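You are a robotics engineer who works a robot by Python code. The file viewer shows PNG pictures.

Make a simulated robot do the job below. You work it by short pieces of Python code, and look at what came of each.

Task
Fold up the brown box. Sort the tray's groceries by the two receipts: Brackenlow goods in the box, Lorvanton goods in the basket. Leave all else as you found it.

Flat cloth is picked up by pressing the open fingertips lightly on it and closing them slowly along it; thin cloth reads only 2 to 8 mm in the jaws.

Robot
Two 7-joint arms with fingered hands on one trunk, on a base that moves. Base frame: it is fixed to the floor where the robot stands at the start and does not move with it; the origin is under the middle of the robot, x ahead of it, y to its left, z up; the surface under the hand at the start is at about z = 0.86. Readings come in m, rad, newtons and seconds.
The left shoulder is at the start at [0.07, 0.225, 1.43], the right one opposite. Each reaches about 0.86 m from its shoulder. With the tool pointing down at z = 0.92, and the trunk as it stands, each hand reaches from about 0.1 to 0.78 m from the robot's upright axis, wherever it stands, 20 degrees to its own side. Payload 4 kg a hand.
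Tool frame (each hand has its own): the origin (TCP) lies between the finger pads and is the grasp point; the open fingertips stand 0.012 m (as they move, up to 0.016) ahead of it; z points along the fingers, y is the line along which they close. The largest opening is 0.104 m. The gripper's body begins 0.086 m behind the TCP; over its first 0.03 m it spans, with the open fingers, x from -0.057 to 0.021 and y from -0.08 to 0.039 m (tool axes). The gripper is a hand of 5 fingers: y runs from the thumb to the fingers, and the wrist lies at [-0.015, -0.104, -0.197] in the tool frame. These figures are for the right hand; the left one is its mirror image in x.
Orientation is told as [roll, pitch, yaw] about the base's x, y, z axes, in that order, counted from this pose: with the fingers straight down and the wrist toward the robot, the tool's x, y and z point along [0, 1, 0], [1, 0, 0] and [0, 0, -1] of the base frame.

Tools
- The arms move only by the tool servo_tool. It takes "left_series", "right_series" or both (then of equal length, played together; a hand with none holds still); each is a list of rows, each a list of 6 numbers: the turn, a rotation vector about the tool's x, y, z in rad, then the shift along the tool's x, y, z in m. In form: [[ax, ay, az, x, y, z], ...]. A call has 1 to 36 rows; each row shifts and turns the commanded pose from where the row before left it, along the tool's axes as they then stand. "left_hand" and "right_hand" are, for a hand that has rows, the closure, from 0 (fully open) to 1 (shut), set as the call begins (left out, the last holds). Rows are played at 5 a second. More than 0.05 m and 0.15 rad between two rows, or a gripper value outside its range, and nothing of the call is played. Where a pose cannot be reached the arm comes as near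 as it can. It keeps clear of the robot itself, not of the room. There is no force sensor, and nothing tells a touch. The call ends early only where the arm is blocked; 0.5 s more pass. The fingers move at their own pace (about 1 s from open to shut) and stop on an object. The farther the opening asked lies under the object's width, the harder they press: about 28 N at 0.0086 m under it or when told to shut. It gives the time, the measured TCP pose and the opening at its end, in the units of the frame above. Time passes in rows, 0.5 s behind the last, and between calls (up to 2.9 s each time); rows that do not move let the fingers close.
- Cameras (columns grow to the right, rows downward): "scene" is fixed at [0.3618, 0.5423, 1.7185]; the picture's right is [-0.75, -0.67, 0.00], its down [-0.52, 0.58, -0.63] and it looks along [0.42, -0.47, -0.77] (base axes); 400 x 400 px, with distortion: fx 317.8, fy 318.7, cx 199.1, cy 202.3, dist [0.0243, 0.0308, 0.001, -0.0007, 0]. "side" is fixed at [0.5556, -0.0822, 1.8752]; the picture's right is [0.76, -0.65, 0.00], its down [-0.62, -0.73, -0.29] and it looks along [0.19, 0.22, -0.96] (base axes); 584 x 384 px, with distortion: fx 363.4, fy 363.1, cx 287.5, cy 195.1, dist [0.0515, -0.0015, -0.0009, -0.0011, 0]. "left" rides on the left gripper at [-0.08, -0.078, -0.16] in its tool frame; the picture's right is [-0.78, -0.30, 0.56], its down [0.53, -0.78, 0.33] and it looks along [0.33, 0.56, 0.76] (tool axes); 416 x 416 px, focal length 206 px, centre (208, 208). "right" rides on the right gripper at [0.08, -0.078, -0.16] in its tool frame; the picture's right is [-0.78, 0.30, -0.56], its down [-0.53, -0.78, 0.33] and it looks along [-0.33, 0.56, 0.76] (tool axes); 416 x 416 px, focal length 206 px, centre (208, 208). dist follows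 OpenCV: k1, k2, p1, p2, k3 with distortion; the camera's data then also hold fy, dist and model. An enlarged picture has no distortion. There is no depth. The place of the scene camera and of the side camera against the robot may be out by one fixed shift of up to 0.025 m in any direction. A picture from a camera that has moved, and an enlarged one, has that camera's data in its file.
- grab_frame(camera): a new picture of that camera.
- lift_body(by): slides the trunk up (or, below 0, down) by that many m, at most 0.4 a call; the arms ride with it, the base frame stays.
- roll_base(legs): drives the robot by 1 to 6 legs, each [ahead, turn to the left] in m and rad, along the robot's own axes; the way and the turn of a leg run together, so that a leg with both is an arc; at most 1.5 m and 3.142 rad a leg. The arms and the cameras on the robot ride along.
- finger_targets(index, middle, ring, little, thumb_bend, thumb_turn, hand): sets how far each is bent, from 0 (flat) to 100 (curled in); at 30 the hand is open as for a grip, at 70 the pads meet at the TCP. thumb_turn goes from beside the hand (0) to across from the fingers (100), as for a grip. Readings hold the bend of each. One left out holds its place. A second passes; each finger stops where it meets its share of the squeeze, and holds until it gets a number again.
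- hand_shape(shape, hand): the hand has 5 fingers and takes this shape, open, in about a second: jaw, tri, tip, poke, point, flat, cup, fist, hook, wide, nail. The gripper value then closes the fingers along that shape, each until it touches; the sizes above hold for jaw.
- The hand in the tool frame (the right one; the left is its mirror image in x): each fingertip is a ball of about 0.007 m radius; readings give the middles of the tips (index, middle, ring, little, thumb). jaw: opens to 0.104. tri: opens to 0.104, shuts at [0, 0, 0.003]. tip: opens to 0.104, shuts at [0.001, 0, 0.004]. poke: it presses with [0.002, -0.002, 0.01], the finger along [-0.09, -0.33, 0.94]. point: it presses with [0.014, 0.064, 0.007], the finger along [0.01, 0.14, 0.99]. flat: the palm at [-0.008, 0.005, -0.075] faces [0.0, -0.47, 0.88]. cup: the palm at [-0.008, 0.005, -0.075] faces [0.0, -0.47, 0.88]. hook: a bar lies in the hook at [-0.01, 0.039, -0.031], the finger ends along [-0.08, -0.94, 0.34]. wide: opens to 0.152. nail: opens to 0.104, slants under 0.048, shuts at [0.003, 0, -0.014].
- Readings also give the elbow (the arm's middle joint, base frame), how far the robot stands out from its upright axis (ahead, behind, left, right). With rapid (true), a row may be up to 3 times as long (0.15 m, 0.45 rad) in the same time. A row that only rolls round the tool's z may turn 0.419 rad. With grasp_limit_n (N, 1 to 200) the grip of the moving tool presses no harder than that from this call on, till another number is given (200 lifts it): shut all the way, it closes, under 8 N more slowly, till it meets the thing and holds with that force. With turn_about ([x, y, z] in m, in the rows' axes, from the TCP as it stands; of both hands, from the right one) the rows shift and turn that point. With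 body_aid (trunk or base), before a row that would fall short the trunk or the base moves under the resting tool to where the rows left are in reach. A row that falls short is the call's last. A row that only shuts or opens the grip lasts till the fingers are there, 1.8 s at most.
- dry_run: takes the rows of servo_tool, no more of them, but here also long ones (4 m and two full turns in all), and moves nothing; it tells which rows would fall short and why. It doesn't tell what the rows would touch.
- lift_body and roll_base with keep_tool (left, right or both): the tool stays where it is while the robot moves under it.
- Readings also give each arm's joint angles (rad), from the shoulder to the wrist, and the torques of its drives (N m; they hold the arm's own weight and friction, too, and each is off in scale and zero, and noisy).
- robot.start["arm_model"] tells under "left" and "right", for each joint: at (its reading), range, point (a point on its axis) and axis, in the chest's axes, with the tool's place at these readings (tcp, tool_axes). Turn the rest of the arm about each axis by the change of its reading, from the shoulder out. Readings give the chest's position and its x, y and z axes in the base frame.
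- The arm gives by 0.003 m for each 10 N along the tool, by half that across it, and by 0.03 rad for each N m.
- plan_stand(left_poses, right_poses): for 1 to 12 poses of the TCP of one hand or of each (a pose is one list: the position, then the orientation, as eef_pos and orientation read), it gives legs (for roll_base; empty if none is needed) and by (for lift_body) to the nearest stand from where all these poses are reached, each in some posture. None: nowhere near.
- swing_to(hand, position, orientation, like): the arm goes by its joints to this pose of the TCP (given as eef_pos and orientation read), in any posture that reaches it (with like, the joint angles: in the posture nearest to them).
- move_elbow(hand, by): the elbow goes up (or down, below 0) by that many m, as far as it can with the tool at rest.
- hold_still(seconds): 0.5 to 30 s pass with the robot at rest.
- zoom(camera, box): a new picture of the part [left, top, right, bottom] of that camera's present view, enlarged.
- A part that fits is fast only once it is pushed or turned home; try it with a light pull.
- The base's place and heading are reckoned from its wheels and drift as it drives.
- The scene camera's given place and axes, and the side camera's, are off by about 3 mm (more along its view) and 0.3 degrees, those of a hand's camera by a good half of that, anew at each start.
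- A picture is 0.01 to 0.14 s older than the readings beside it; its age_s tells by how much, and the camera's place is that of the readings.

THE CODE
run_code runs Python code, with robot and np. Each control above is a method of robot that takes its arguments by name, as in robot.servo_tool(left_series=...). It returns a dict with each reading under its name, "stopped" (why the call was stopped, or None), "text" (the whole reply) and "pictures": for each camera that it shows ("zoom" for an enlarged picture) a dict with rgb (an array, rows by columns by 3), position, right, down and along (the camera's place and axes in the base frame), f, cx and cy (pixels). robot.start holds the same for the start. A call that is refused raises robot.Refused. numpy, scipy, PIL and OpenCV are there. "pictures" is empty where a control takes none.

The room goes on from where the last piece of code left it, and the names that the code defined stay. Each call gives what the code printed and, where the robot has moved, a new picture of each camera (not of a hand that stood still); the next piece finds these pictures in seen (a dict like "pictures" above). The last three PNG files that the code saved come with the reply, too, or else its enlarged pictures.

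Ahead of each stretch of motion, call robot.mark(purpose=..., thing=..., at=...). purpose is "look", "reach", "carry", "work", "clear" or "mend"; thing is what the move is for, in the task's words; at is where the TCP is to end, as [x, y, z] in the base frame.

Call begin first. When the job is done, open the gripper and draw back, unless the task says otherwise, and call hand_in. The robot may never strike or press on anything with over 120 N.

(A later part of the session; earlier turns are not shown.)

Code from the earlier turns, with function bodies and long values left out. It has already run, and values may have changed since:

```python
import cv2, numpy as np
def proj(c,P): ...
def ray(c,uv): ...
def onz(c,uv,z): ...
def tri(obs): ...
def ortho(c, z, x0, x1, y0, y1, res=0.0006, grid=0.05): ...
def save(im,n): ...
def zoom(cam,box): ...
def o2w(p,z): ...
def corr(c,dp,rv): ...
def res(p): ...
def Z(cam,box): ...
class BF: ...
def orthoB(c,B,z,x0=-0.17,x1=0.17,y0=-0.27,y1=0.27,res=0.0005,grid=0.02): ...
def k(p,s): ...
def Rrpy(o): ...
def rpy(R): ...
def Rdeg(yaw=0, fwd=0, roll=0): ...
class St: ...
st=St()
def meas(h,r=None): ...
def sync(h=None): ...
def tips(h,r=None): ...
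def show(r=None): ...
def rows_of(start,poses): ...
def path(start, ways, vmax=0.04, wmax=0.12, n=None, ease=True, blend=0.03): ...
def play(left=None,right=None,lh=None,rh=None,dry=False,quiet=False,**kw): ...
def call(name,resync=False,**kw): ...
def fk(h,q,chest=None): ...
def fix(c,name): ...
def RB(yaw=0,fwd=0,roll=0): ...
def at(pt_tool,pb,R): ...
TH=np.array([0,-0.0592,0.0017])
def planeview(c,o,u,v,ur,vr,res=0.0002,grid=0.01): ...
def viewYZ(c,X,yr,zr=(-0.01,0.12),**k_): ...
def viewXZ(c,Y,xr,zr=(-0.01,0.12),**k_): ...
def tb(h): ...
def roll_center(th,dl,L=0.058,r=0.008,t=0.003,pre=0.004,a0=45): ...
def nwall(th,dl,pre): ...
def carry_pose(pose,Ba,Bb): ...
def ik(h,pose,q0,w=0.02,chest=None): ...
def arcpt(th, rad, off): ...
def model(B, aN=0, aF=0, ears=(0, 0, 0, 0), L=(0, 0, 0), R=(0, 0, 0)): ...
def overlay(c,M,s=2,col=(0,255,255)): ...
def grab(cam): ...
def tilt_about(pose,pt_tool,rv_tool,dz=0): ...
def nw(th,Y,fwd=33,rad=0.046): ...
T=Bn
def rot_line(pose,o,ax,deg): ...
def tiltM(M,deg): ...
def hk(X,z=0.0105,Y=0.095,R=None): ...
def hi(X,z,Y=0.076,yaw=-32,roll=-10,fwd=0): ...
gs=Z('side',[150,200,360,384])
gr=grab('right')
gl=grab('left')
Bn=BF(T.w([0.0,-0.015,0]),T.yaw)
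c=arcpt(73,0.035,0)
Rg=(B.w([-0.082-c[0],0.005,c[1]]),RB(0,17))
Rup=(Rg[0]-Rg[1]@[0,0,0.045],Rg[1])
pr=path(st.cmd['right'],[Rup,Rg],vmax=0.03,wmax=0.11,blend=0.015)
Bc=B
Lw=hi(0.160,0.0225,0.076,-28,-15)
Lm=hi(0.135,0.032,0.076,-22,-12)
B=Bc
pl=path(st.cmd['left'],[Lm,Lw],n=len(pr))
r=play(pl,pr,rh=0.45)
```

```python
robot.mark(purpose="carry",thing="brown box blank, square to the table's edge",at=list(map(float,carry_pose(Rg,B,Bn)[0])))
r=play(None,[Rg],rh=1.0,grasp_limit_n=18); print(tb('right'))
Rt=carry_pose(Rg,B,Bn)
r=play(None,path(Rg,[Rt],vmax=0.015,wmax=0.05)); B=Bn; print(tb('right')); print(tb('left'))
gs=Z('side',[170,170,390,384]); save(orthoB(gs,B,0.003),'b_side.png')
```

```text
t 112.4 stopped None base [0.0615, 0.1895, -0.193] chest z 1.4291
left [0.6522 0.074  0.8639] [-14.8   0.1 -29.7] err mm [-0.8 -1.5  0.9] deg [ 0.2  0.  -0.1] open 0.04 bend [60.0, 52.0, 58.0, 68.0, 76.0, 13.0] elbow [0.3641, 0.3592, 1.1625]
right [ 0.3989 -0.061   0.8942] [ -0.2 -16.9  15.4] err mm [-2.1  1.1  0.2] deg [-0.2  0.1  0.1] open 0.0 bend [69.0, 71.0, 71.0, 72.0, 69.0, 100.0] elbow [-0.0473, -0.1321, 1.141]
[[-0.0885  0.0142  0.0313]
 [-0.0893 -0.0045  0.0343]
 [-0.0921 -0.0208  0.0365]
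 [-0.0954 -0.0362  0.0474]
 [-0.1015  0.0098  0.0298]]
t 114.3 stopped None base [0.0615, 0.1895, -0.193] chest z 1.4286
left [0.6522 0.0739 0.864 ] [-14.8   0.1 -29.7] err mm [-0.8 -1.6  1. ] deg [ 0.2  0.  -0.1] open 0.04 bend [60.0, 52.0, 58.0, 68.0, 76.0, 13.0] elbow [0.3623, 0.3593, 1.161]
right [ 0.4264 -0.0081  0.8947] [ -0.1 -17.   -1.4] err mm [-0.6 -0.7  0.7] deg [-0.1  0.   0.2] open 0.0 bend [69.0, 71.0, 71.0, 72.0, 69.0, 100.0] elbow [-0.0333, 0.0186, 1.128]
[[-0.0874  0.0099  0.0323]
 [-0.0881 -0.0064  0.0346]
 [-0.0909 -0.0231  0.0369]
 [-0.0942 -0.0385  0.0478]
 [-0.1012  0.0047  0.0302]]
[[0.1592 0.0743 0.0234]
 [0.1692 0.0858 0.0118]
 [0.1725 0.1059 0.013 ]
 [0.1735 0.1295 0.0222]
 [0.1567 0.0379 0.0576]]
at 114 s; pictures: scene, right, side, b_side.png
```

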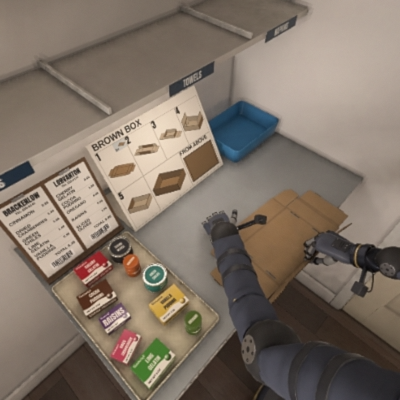

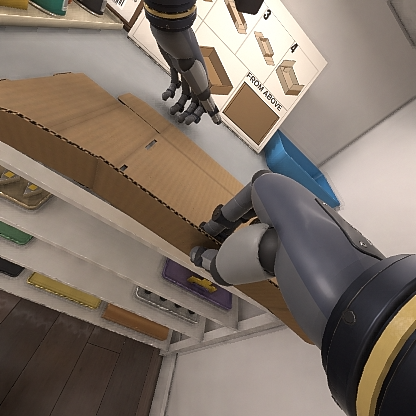

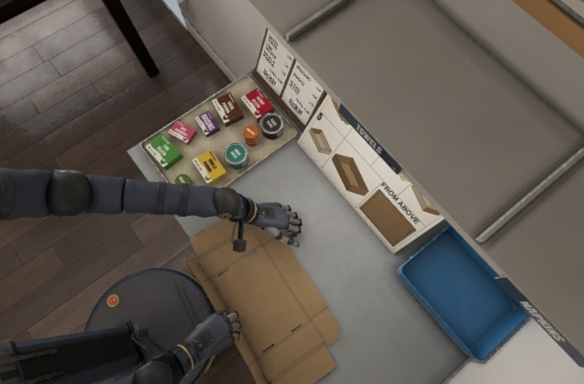

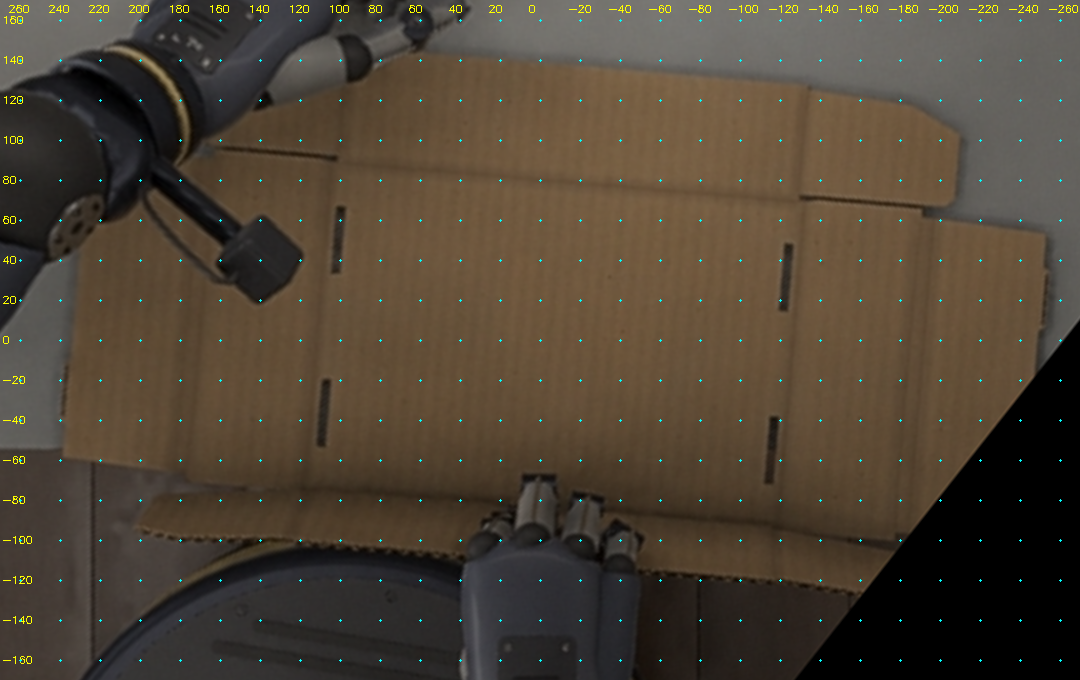

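```python
Rflat=rot_line(st.cmd['right'],B.w([-0.095,0,0]),[0,0,1.],5.0)
pr=[rot_line(st.cmd['right'],B.w([-0.095,0,0]),[0,0,1.],a) for a in (2.5,5.0)]+[rot_line(Rflat,T.w([-0.056,0,0]),-T.R[:,1],a) for a in (3,7,10.5,12.5)]
robot.mark(purpose="work",thing="brown box, far side wall",at=list(map(float,pr[-1][0])))
r=play(None,pr); B=BF(B.w([-0.002,0.001,0]),B.yaw)
gr=zoom('right',[60,20,280,240]); gl=grab('left'); gs=Z('side',[170,170,390,384])
M=tiltM(model(B,aN=72),11)
save(np.hstack([overlay(gr,M),overlay(gl,M)]),'v1.png'); save(overlay(gs,M),'v3.png')
```

```text
t 116.0 stopped None base [0.0615, 0.1895, -0.193] chest z 1.4291
left [0.652  0.0741 0.864 ] [-14.8   0.  -29.7] err mm [-1.  -1.4  1. ] deg [ 0.1 -0.1 -0.1] open 0.04 bend [60.0, 52.0, 58.0, 68.0, 76.0, 13.0] elbow [0.367, 0.3586, 1.1617]
right [ 0.4181 -0.0069  0.8858] [ -1.1 -29.5   4. ] err mm [-1.8  0.1  0.6] deg [0.1 0.  0.1] open 0.0 bend [68.0, 71.0, 71.0, 72.0, 69.0, 100.0] elbow [-0.0525, -0.0432, 1.1312]
at 116 s; pictures: scene, right, side, v1.png, v3.png
```

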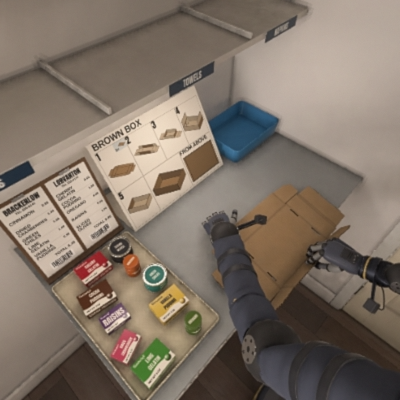

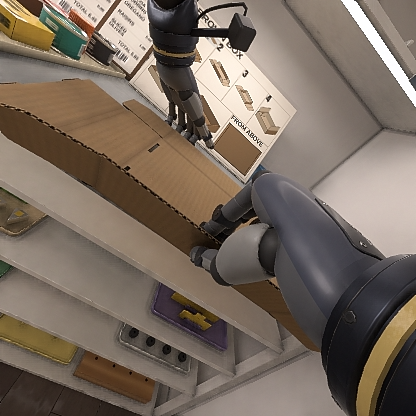

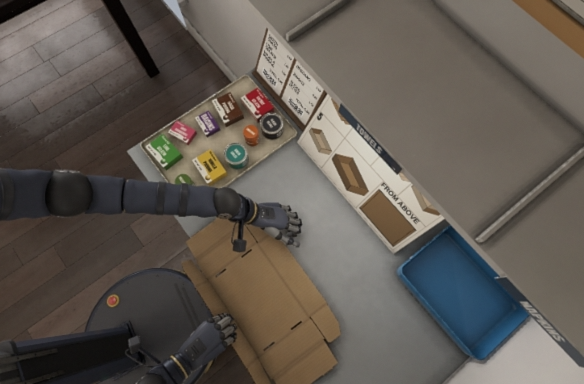

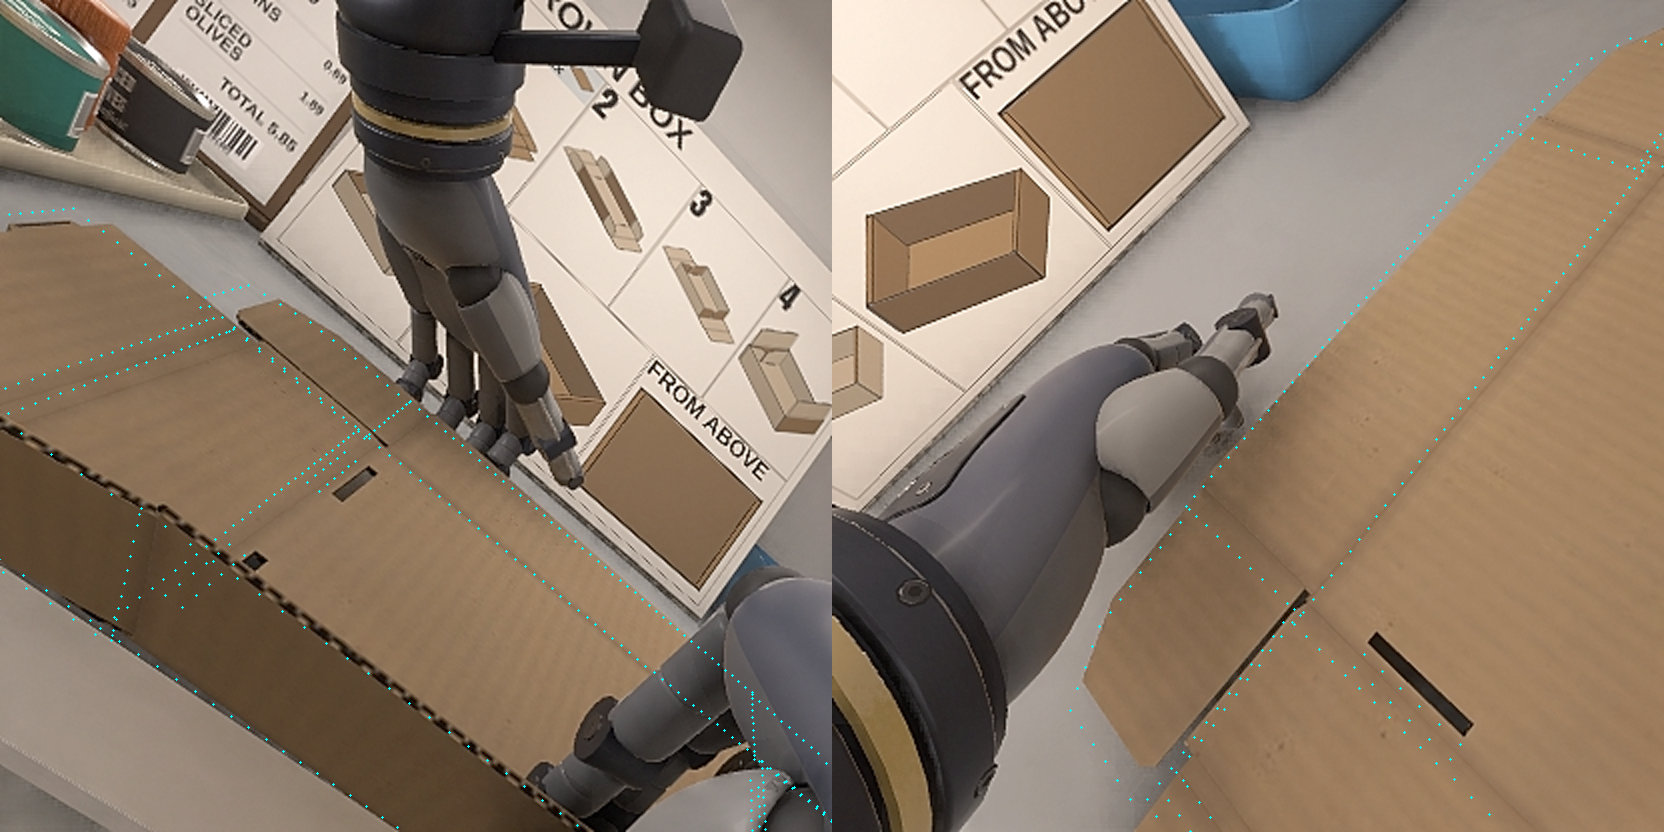

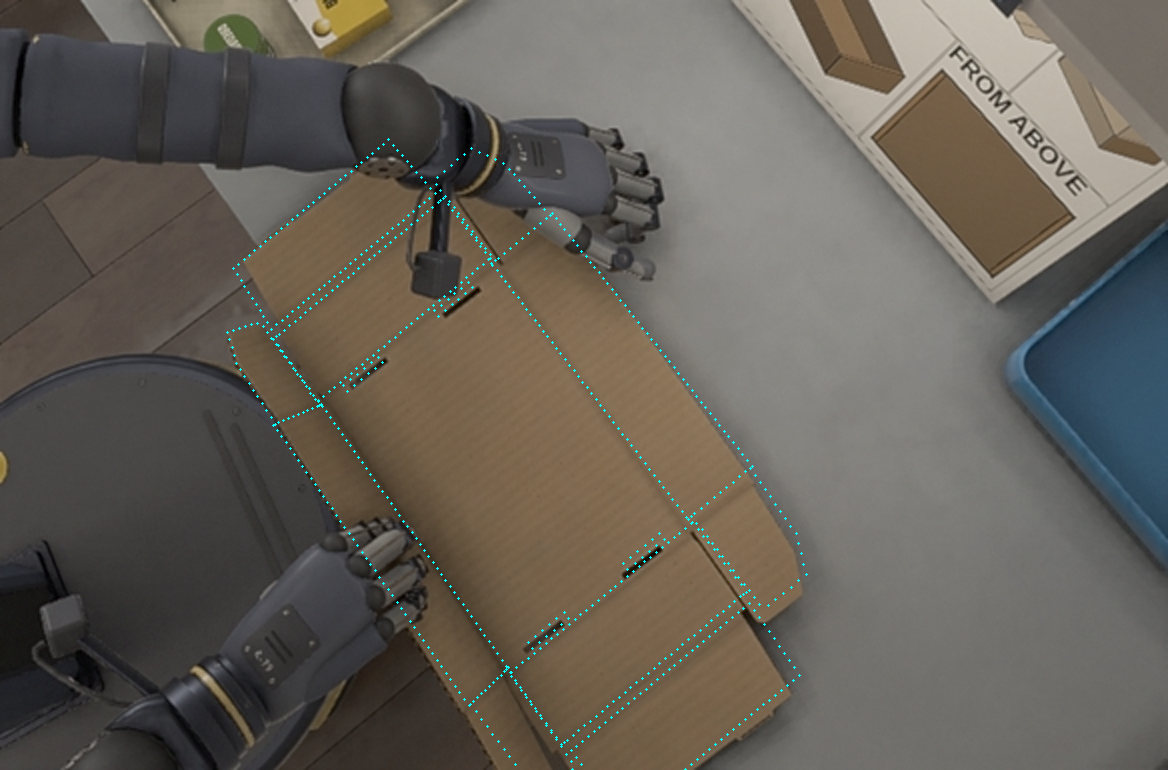

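```python
pl=[hi(0.150,0.0215,0.074,-28,-15),hi(0.137,0.0215,0.072,-28,-15),hi(0.127,0.0215,0.071,-28,-15),hi(0.124,0.0215,0.071,-28,-15)]
pr=[st.cmd['right']]*4+[rot_line(Rflat,T.w([-0.056,0,0]),-T.R[:,1],a) for a in (10.5,9.0)]
robot.mark(purpose="reach",thing="brown box, far side wall",at=list(map(float,pl[-1][0])))
r=play(pl,pr); print(tb('left'))
Bq=BF(B.w([-0.002,-0.008,0]),B.yaw+np.radians(-2.7))
gr=zoom('right',[60,20,280,240]); gl=grab('left'); gs=Z('side',[170,170,390,384])
M=tiltM(model(Bq,aN=72),8.5)
save(np.hstack([overlay(gr,M),overlay(gl,M)]),'v1.png'); save(overlay(gs,M),'v3.png')
```

```text
t 117.6 stopped None base [0.0615, 0.1895, -0.193] chest z 1.4291
left [0.6154 0.0713 0.8615] [-14.8   0.1 -29.6] err mm [ 0.5 -1.2 -0.5] deg [0.2 0.  0. ] open 0.04 bend [59.0, 52.0, 58.0, 68.0, 76.0, 13.0] elbow [0.3366, 0.3767, 1.1451]
right [ 0.4205 -0.0079  0.8862] [ -0.9 -26.2   3.8] err mm [-1.1 -0.9 -1.6] deg [-0.  -0.2  0.1] open 0.0 bend [68.0, 71.0, 71.0, 72.0, 69.0, 100.0] elbow [-0.0495, -0.037, 1.127]
[[0.1245 0.0697 0.0209]
 [0.1345 0.0812 0.0093]
 [0.1378 0.1014 0.0105]
 [0.1387 0.125  0.0197]
 [0.1221 0.0333 0.0551]]
at 118 s; pictures: scene, right, left, side, v1.png, v3.png
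```

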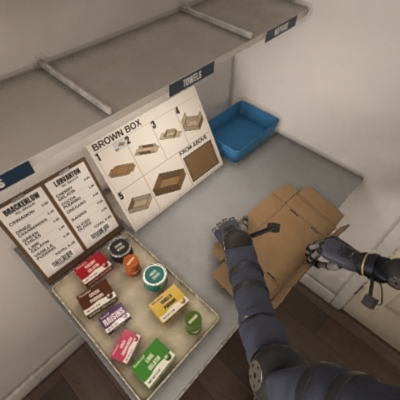

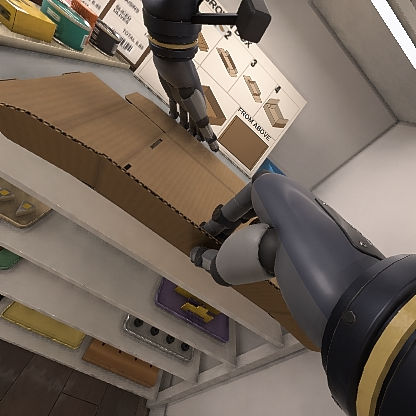

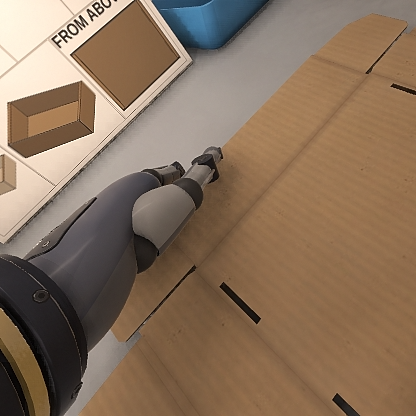

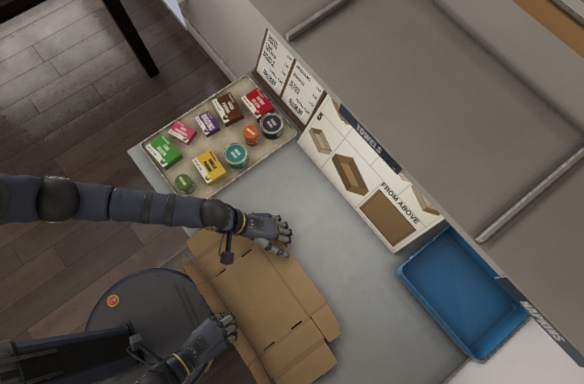

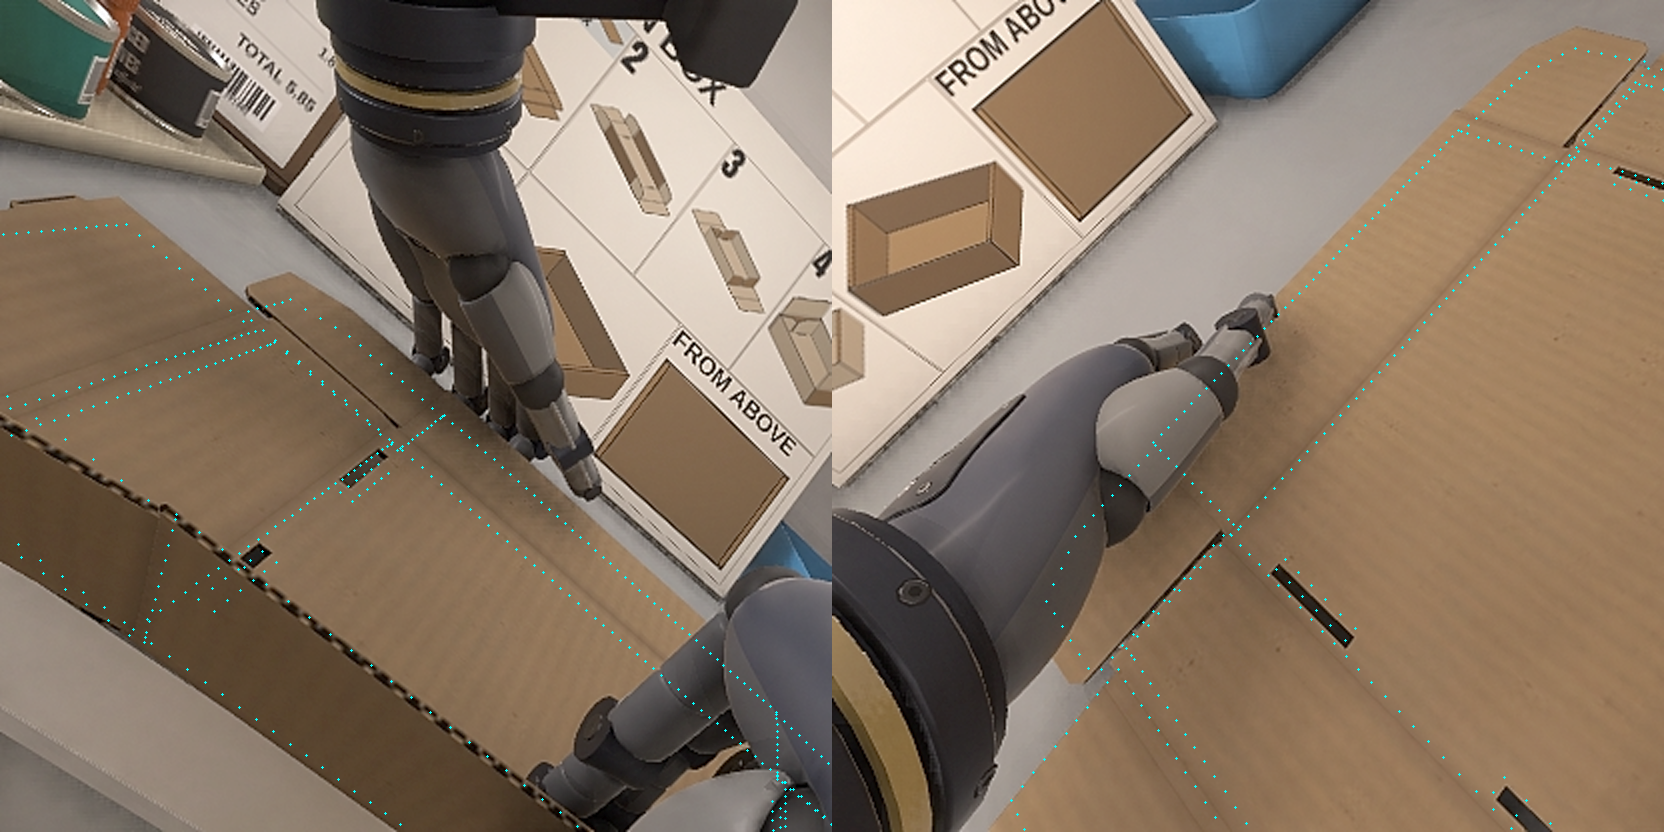

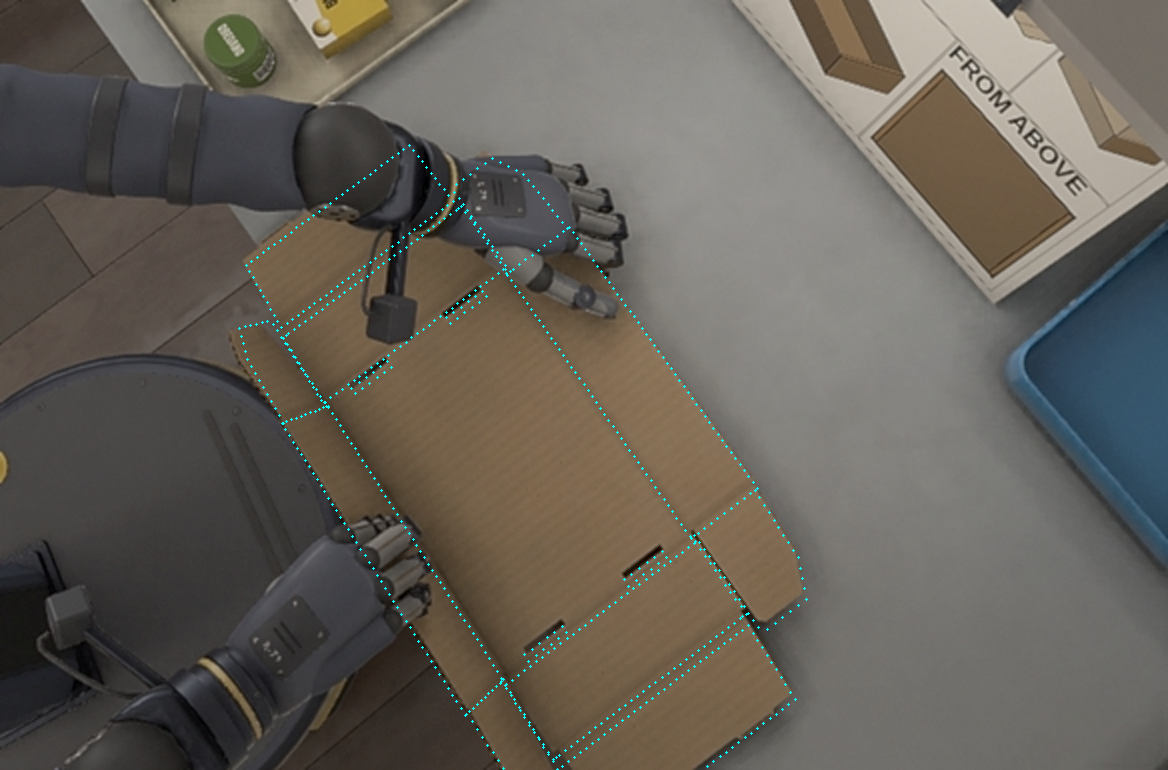

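```python
Lu=hi(0.1235,0.0255,0.071,-28,-15)
B=BF(B.w([-0.002,-0.004,0]),B.yaw+np.radians(-2.5))
p0,R_=st.cmd['right']
Rhov=(B.w([-0.026,-0.056,0.045]),RB(86,0))
pr=[(p0,R_),(p0,R_)]
w1=(p0-R_@[0,0,0.03]+[0,0,0.025],RB(8,17))
pr+=path(pr[-1],[w1,(B.w([-0.075,-0.020,0.098]),RB(30,5)),(B.w([-0.030,-0.050,0.092]),RB(72,0)),Rhov],wmax=0.135,blend=0.02)
print(len(pr), np.array([B.b(p+R@TH) for p,R in pr]).round(3))
robot.mark(purpose="reach",thing="brown box floor",at=list(map(float,Rhov[0])))
r=play([Lu],pr,rh=0.0,grasp_limit_n=200); print(tb('right'),tb('left'),r['stands out'])
gs=Z('side',[170,170,390,384]); gl=grab('left')
M=tiltM(model(B,aN=72),9.5); save(overlay(gl,M),'v1.png'); save(overlay(gs,M),'v3.png')
```

```text
16 [[-0.146 -0.003  0.001]
 [-0.146 -0.003  0.001]
 [-0.152 -0.004  0.024]
 [-0.16  -0.007  0.06 ]
 [-0.152 -0.02   0.071]
 [-0.141 -0.033  0.08 ]
 [-0.13  -0.045  0.088]
 [-0.118 -0.057  0.091]
 [-0.106 -0.068  0.091]
 [-0.093 -0.078  0.091]
 [-0.079 -0.088  0.091]
 [-0.065 -0.097  0.09 ]
 [-0.051 -0.105  0.089]
 [-0.041 -0.111  0.07 ]
 [-0.033 -0.114  0.052]
 [-0.03  -0.115  0.043]]
t 121.2 stopped None base [0.0615, 0.1895, -0.193] chest z 1.4293
left [0.6165 0.0708 0.8657] [-14.8   0.1 -29.7] err mm [ 2.1 -1.7 -0.3] deg [ 0.2  0.  -0.1] open 0.04 bend [60.0, 52.0, 58.0, 68.0, 76.0, 13.0] elbow [0.333, 0.3764, 1.143]
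right [ 0.483  -0.0714  0.9049] [-0.1 -0.1 82.1] err mm [-2.1  0.5  0.9] deg [ 0.1 -0.1  0.2] open 0.0951 bend [31.0, 30.0, 30.0, 31.0, 35.0, 97.0] elbow [0.1838, -0.2293, 1.1707]
[[-0.0302  0.0023  0.0428]
 [-0.0136  0.0031  0.0419]
 [ 0.004   0.0026  0.046 ]
 [ 0.0181 -0.0028  0.0651]
 [-0.0326 -0.1147  0.0453]] [[0.1243 0.0787 0.0251]
 [0.1338 0.0906 0.0135]
 [0.1362 0.1109 0.0147]
 [0.1361 0.1345 0.0239]
 [0.1234 0.0422 0.0593]] [0.649, 0.27, 0.313, 0.467]
at 122 s; pictures: scene, right, left, side, v1.png, v3.png
```

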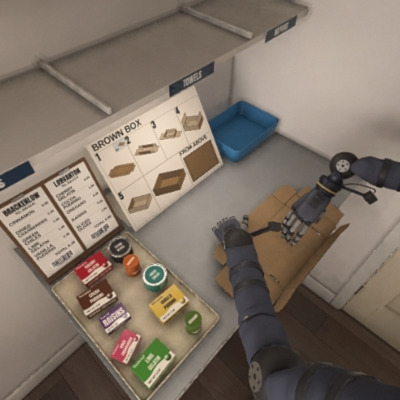

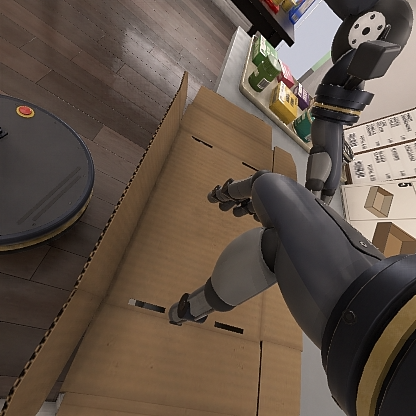

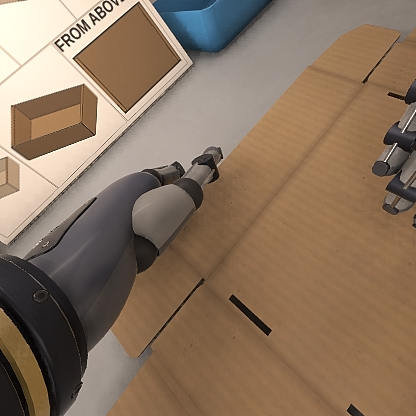

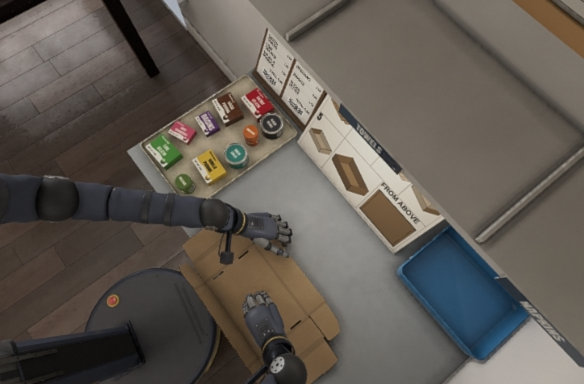

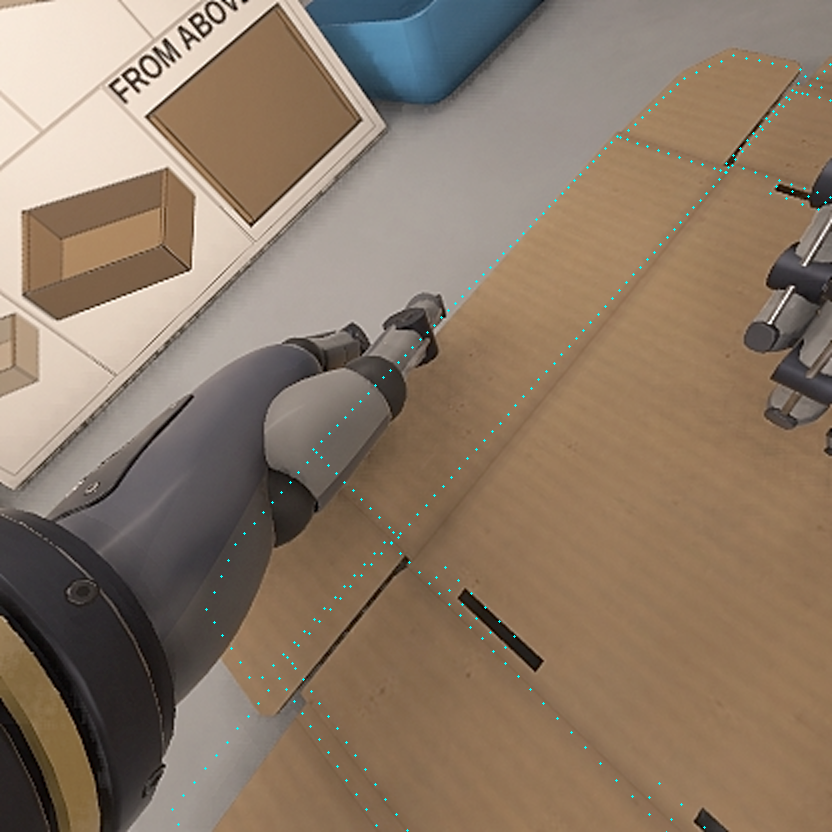

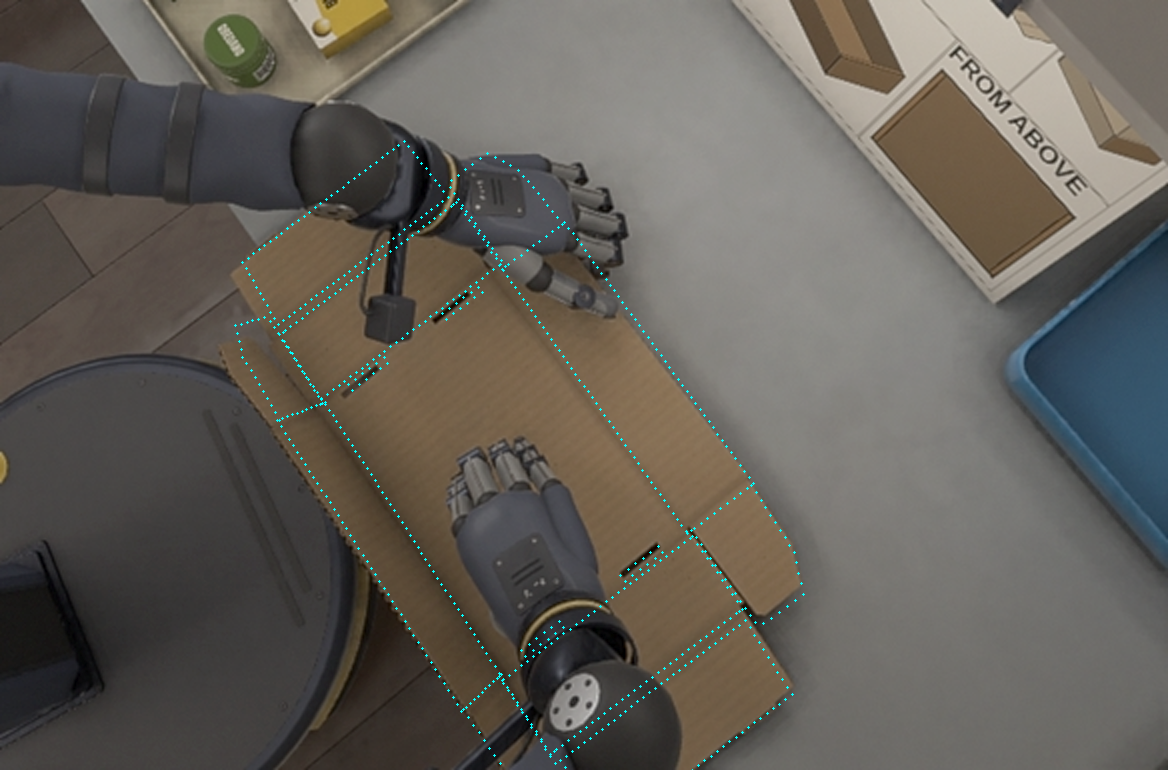

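```python
B=BF(B.w([-0.0045,0.001,0]),B.yaw+np.radians(2.0))
def fw(th,rad=0.045,Y=0.076,yaw=-30,roll=-15,dz=0,dx=0):
    c=arcpt(th,rad,0.008); return hi(0.082+c[0]+dx,c[1]+dz,Y,yaw,roll)
Rh=(B.w([-0.022,-0.058,0.003]),RB(86,-2.7))
pr=[(B.w([-0.022,-0.058,z]),RB(86,f)) for z,f in((0.030,0),(0.021,-0.5),(0.016,-1),(0.011,-1.7),(0.006,-2.3))]+[Rh]
L0=st.cmd['left']; L1=fw(42)
pl=[L0,L0]+[(L0[0]+(L1[0]-L0[0])*f,L1[1]) for f in (0.25,0.6,0.9,1)]
robot.mark(purpose="work",thing="brown box, far side wall",at=list(map(float,L1[0])))
r=play(pl,pr); print(tb('right'),tb('left'),r['right_joint torques'])
gs=Z('side',[170,170,390,384]); gl=grab('left')
M=model(B,aN=72,aF=42); save(overlay(gl,M),'v1.png'); save(orthoB(gs,B,0.003),'b_side.png')
```

```text
t 124.6 stopped None base [0.0615, 0.1895, -0.195] chest z 1.4295
left [0.6052 0.074  0.8657] [-14.7   0.6 -32.1] err mm [-1.6 -1.1 -0.5] deg [0.6 0.4 0. ] open 0.04 bend [57.0, 52.0, 58.0, 68.0, 76.0, 13.0] elbow [0.3355, 0.386, 1.1405]
right [ 0.4868 -0.0732  0.8749] [-0.6  0.1 84.1] err mm [ 0.3  0.5 12.9] deg [ 2.5 -0.8  0.2] open 0.0944 bend [31.0, 31.0, 30.0, 31.0, 35.0, 97.0] elbow [0.1989, -0.2107, 1.1688]
[[-0.0237  0.0005  0.0125]
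 [-0.0079  0.0007  0.0124]
 [ 0.0104  0.0008  0.016 ]
 [ 0.0243 -0.0046  0.0352]
 [-0.0262 -0.1165  0.0155]] [[0.1198 0.0727 0.0245]
 [0.1297 0.0858 0.0132]
 [0.1336 0.1059 0.0146]
 [0.1354 0.1293 0.0239]
 [0.1159 0.0381 0.0587]] [3.94, 3.56, -0.79, -0.4, -2.1, 0.87, -0.11]
at 126 s; pictures: scene, right, left, side, v1.png, b_side.png
```

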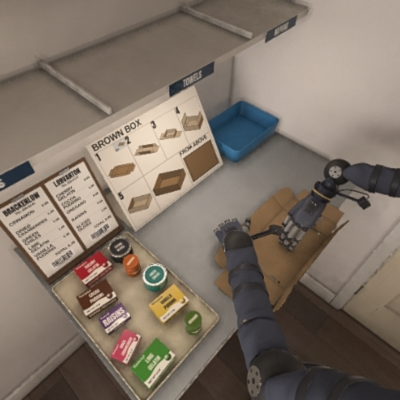

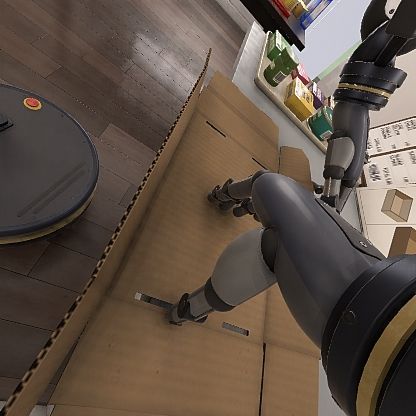

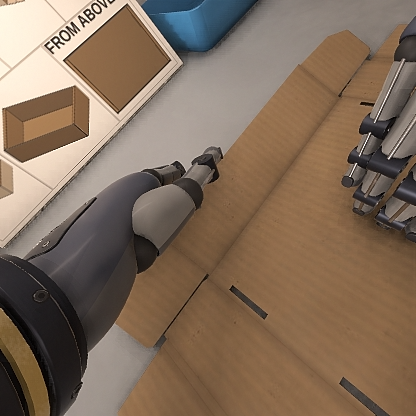

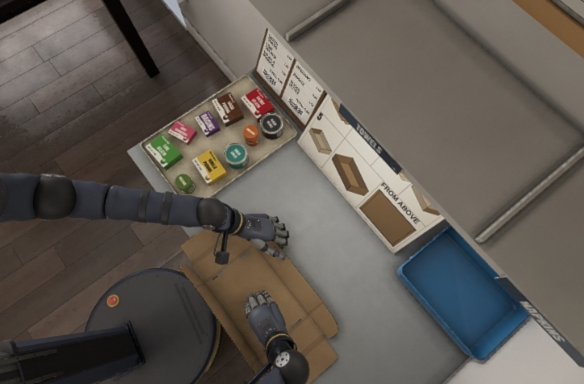

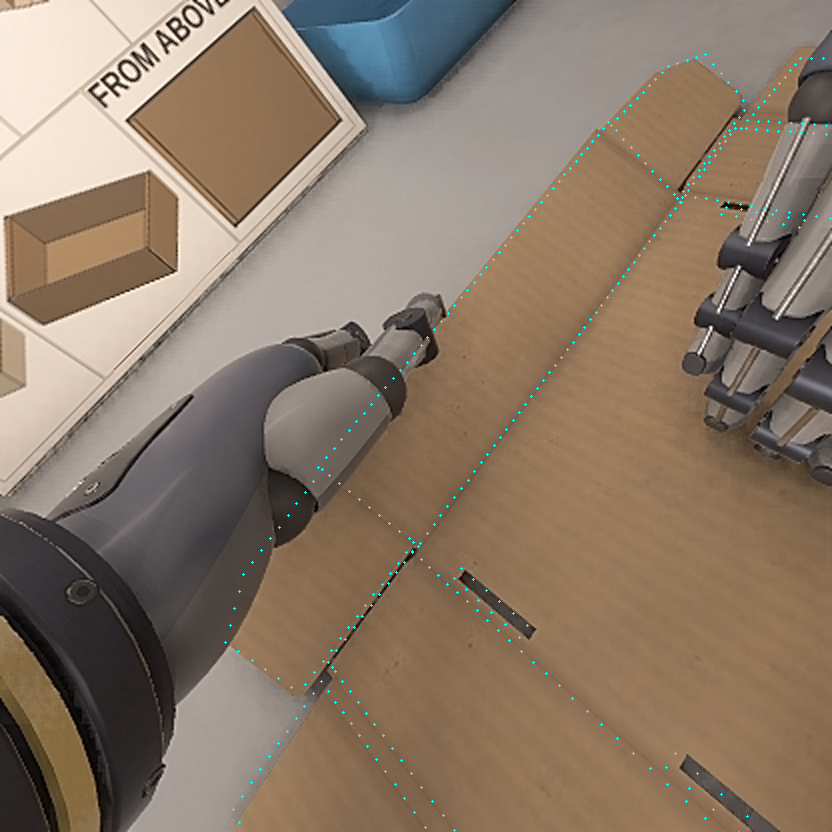

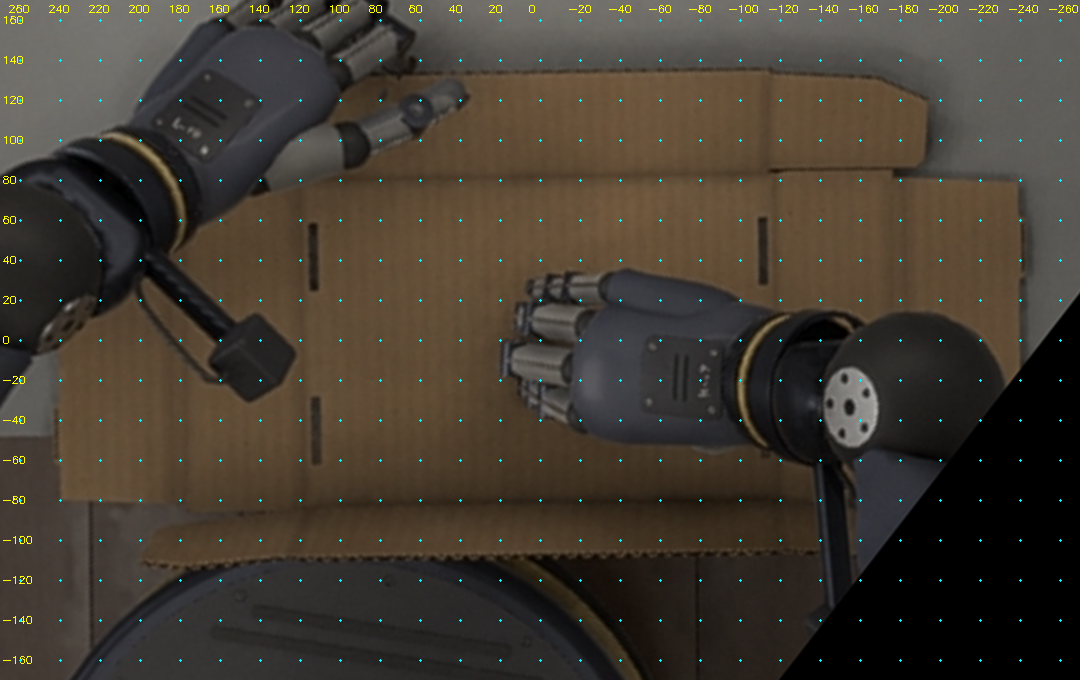

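```python
B=BF(B.w([-0.0003,0.0005,0]),B.yaw+np.radians(0.7))
Rh2=tilt_about(st.cmd['right'],[0,0.059,0.004],[np.radians(-3.3),0,0],0.0)
pl=[fw(44),fw(52),fw(66),fw(82,0.046,roll=-14),fw(98,0.046,roll=-12),fw(113,0.047,roll=-9),fw(126,0.047,roll=-7),fw(136,0.048,roll=-5),fw(140,0.048,roll=-5,dz=-0.002),fw(142,0.048,roll=-5,dz=-0.005)]
robot.mark(purpose="work",thing="brown box, far side wall",at=list(map(float,pl[-1][0])))
r=play(pl,[Rh2]); print(tb('right'),tb('left'),r['left_joint torques'])
gs=Z('side',[170,170,390,384]); gr=grab('right')
M=model(B,aN=72,aF=140); save(overlay(gr,M),'v1.png'); save(orthoB(gs,B,0.003),'b_side.png')
```

```text
t 128.7 stopped None base [0.0615, 0.1895, -0.193] chest z 1.4303
left [0.5367 0.0791 0.8804] [ -5.2  -0.7 -31.2] err mm [ 1.3 -2.2  6.8] deg [-0.5 -0.6  0.2] open 0.0398 bend [62.0, 52.0, 58.0, 68.0, 76.0, 13.0] elbow [0.2723, 0.399, 1.1155]
right [ 0.4883 -0.0716  0.8716] [-0.9 -1.8 84.4] err mm [ 1.9  2.4 13. ] deg [ 1.1 -1.   0.5] open 0.0959 bend [31.0, 29.0, 30.0, 31.0, 34.0, 97.0] elbow [0.1975, -0.2075, 1.1652]
[[-0.0222  0.002   0.0111]
 [-0.0057  0.0044  0.0116]
 [ 0.0119  0.002   0.0148]
 [ 0.0256 -0.0042  0.034 ]
 [-0.0247 -0.1172  0.0093]] [[0.0481 0.0746 0.04  ]
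 [0.0617 0.0867 0.0307]
 [0.0653 0.1064 0.0351]
 [0.0659 0.1284 0.0476]
 [0.0438 0.0335 0.0679]] [4.08, -2.75, -0.92, 4.17, 0.69, -0.28, -0.14]
at 130 s; pictures: scene, left, side, v1.png, b_side.png
```

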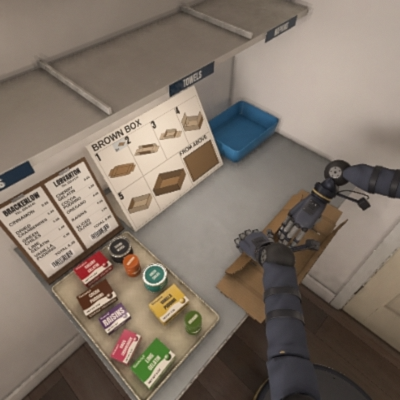

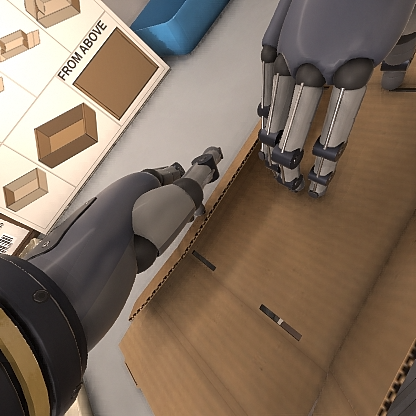

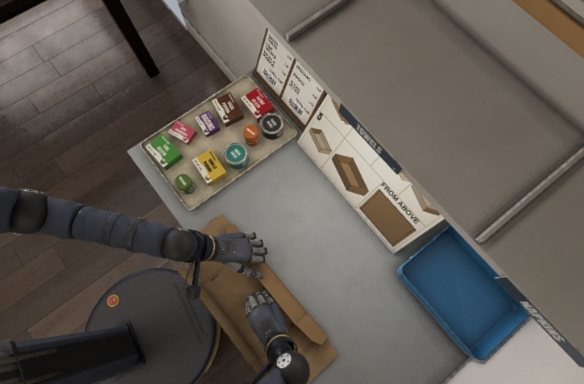

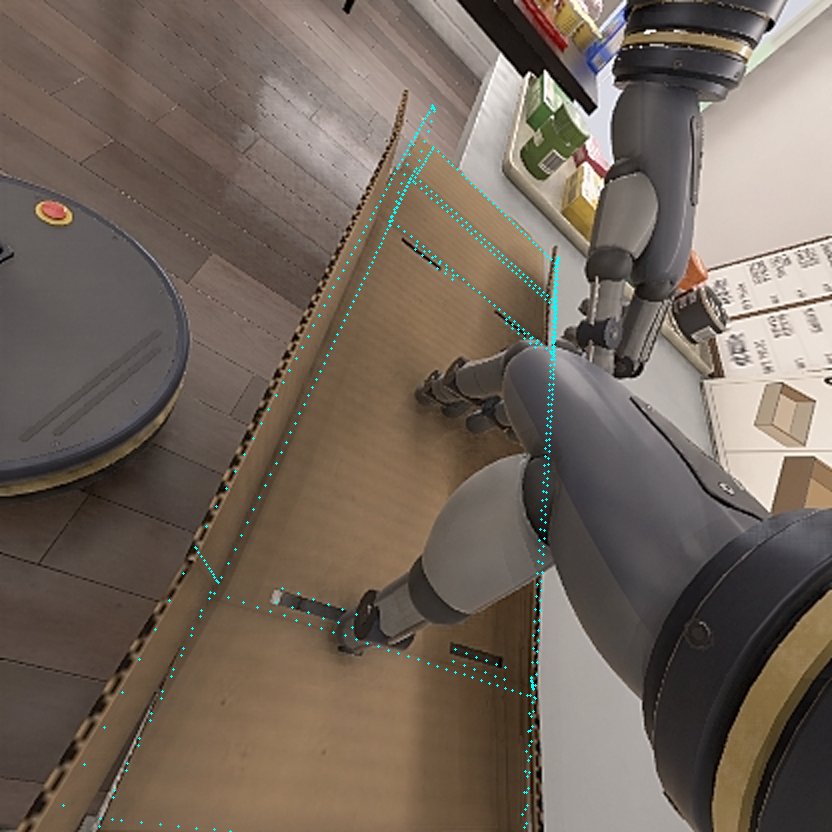

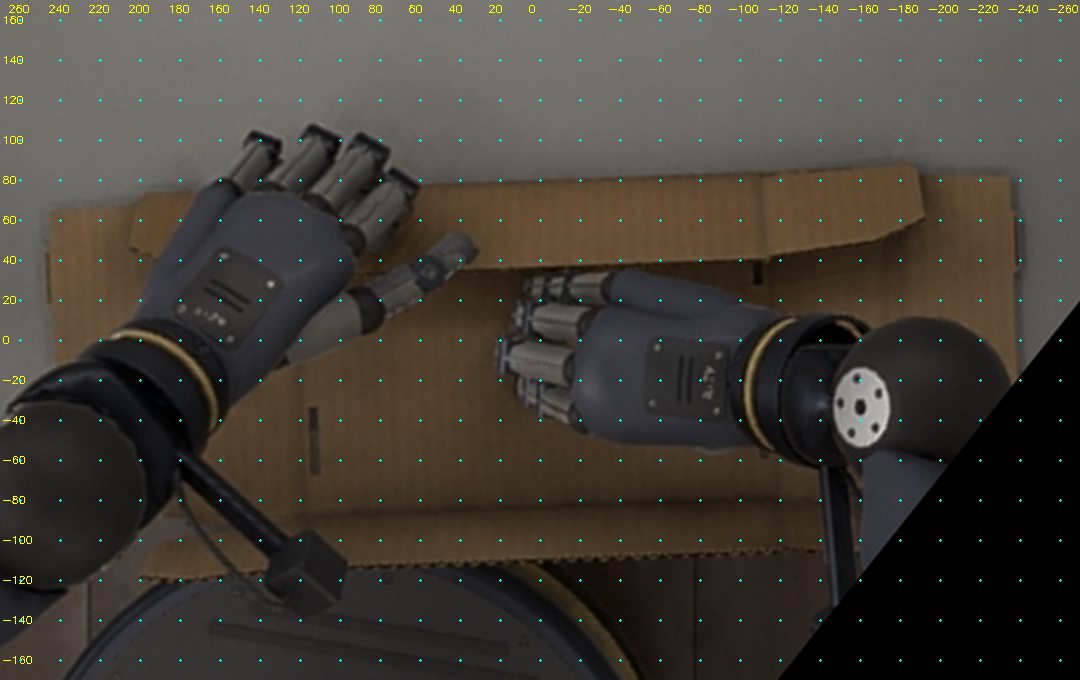

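```python
B=BF(B.w([-0.0027,0.001,0]),B.yaw+np.radians(1.6))
p0,R_=st.cmd['left']
r=play([(p0+[0,0,-0.004],R_),(p0+[-0.001,0,-0.008],R_)],None); print(tb('left'))
gs=Z('side',[170,170,390,384]); save(orthoB(gs,B,0.003),'b_side0.png')
Lw=(B.w([0.120,0.170,0.085]),RB(-55,15))
pl=[fw(135,0.048,roll=-5),fw(112,0.05,roll=-5),fw(88,0.052,roll=-5),fw(66,0.056,0.085,roll=-5)]
pl+=path(pl[-1],[Lw])
robot.mark(purpose="clear",thing="brown box, far side wall",at=list(map(float,Lw[0])))
r=play(pl,None)
robot.mark(purpose="reach",thing="brown box, far left ear",at=list(map(float,Lw[0])))
r=call('hand_shape',shape='poke',hand='left'); print(r['left_fingertips'],r['left_bend'])
gs=Z('side',[170,170,390,384]); gr=grab('right')
M=model(B,aN=73,aF=72); save(overlay(gr,M),'v1.png'); save(overlay(gs,M),'v3.png')
```

```text
t 132.4 stopped None base [0.0615, 0.1895, -0.193] chest z 1.4302
left [0.5375 0.0775 0.8768] [ -5.4  -1.6 -31.3] err mm [ 3.1 -3.8 11.2] deg [-1.2 -1.1  0.1] open 0.04 bend [59.0, 52.0, 58.0, 68.0, 76.0, 13.0] elbow [0.2758, 0.4038, 1.1147]
right [ 0.4878 -0.0696  0.8729] [-1.  -1.8 84.5] err mm [ 1.4  4.4 14.3] deg [ 1.1 -1.1  0.6] open 0.0934 bend [31.0, 31.0, 30.0, 31.0, 37.0, 97.0] elbow [0.2003, -0.2109, 1.1669]
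[[0.055  0.0693 0.0362]
 [0.0675 0.0823 0.0276]
 [0.0716 0.1019 0.0318]
 [0.0727 0.1241 0.044 ]
 [0.0476 0.0301 0.0652]]
t 136.3 stopped None base [0.0615, 0.1896, -0.193] chest z 1.4305
left [0.6276 0.1531 0.9439] [  0.3 -15.1 -54.6] err mm [ 0.6 -2.3 -0.1] deg [ 0.1 -0.3  0.3] open 0.04 bend [59.0, 52.0, 58.0, 68.0, 76.0, 13.0] elbow [0.3473, 0.5087, 1.1696]
right [ 0.4885 -0.0699  0.8714] [-0.9 -2.2 84.3] err mm [ 2.1  4.1 12.8] deg [ 1.5 -1.1  0.4] open 0.0935 bend [31.0, 30.0, 30.0, 31.0, 37.0, 97.0] elbow [0.1977, -0.2104, 1.1708]
[[-0.0011, 0.004, 0.0046], [0.0092, -0.0032, -0.0423], [0.025, -0.0064, -0.0519], [0.0383, -0.0094, -0.0558], [-0.0097, -0.0005, -0.0376]] [70.0, 90.0, 93.0, 93.0, 100.0, 95.0]
at 139 s; pictures: scene, left, side, b_side0.png, v1.png, v3.png
```

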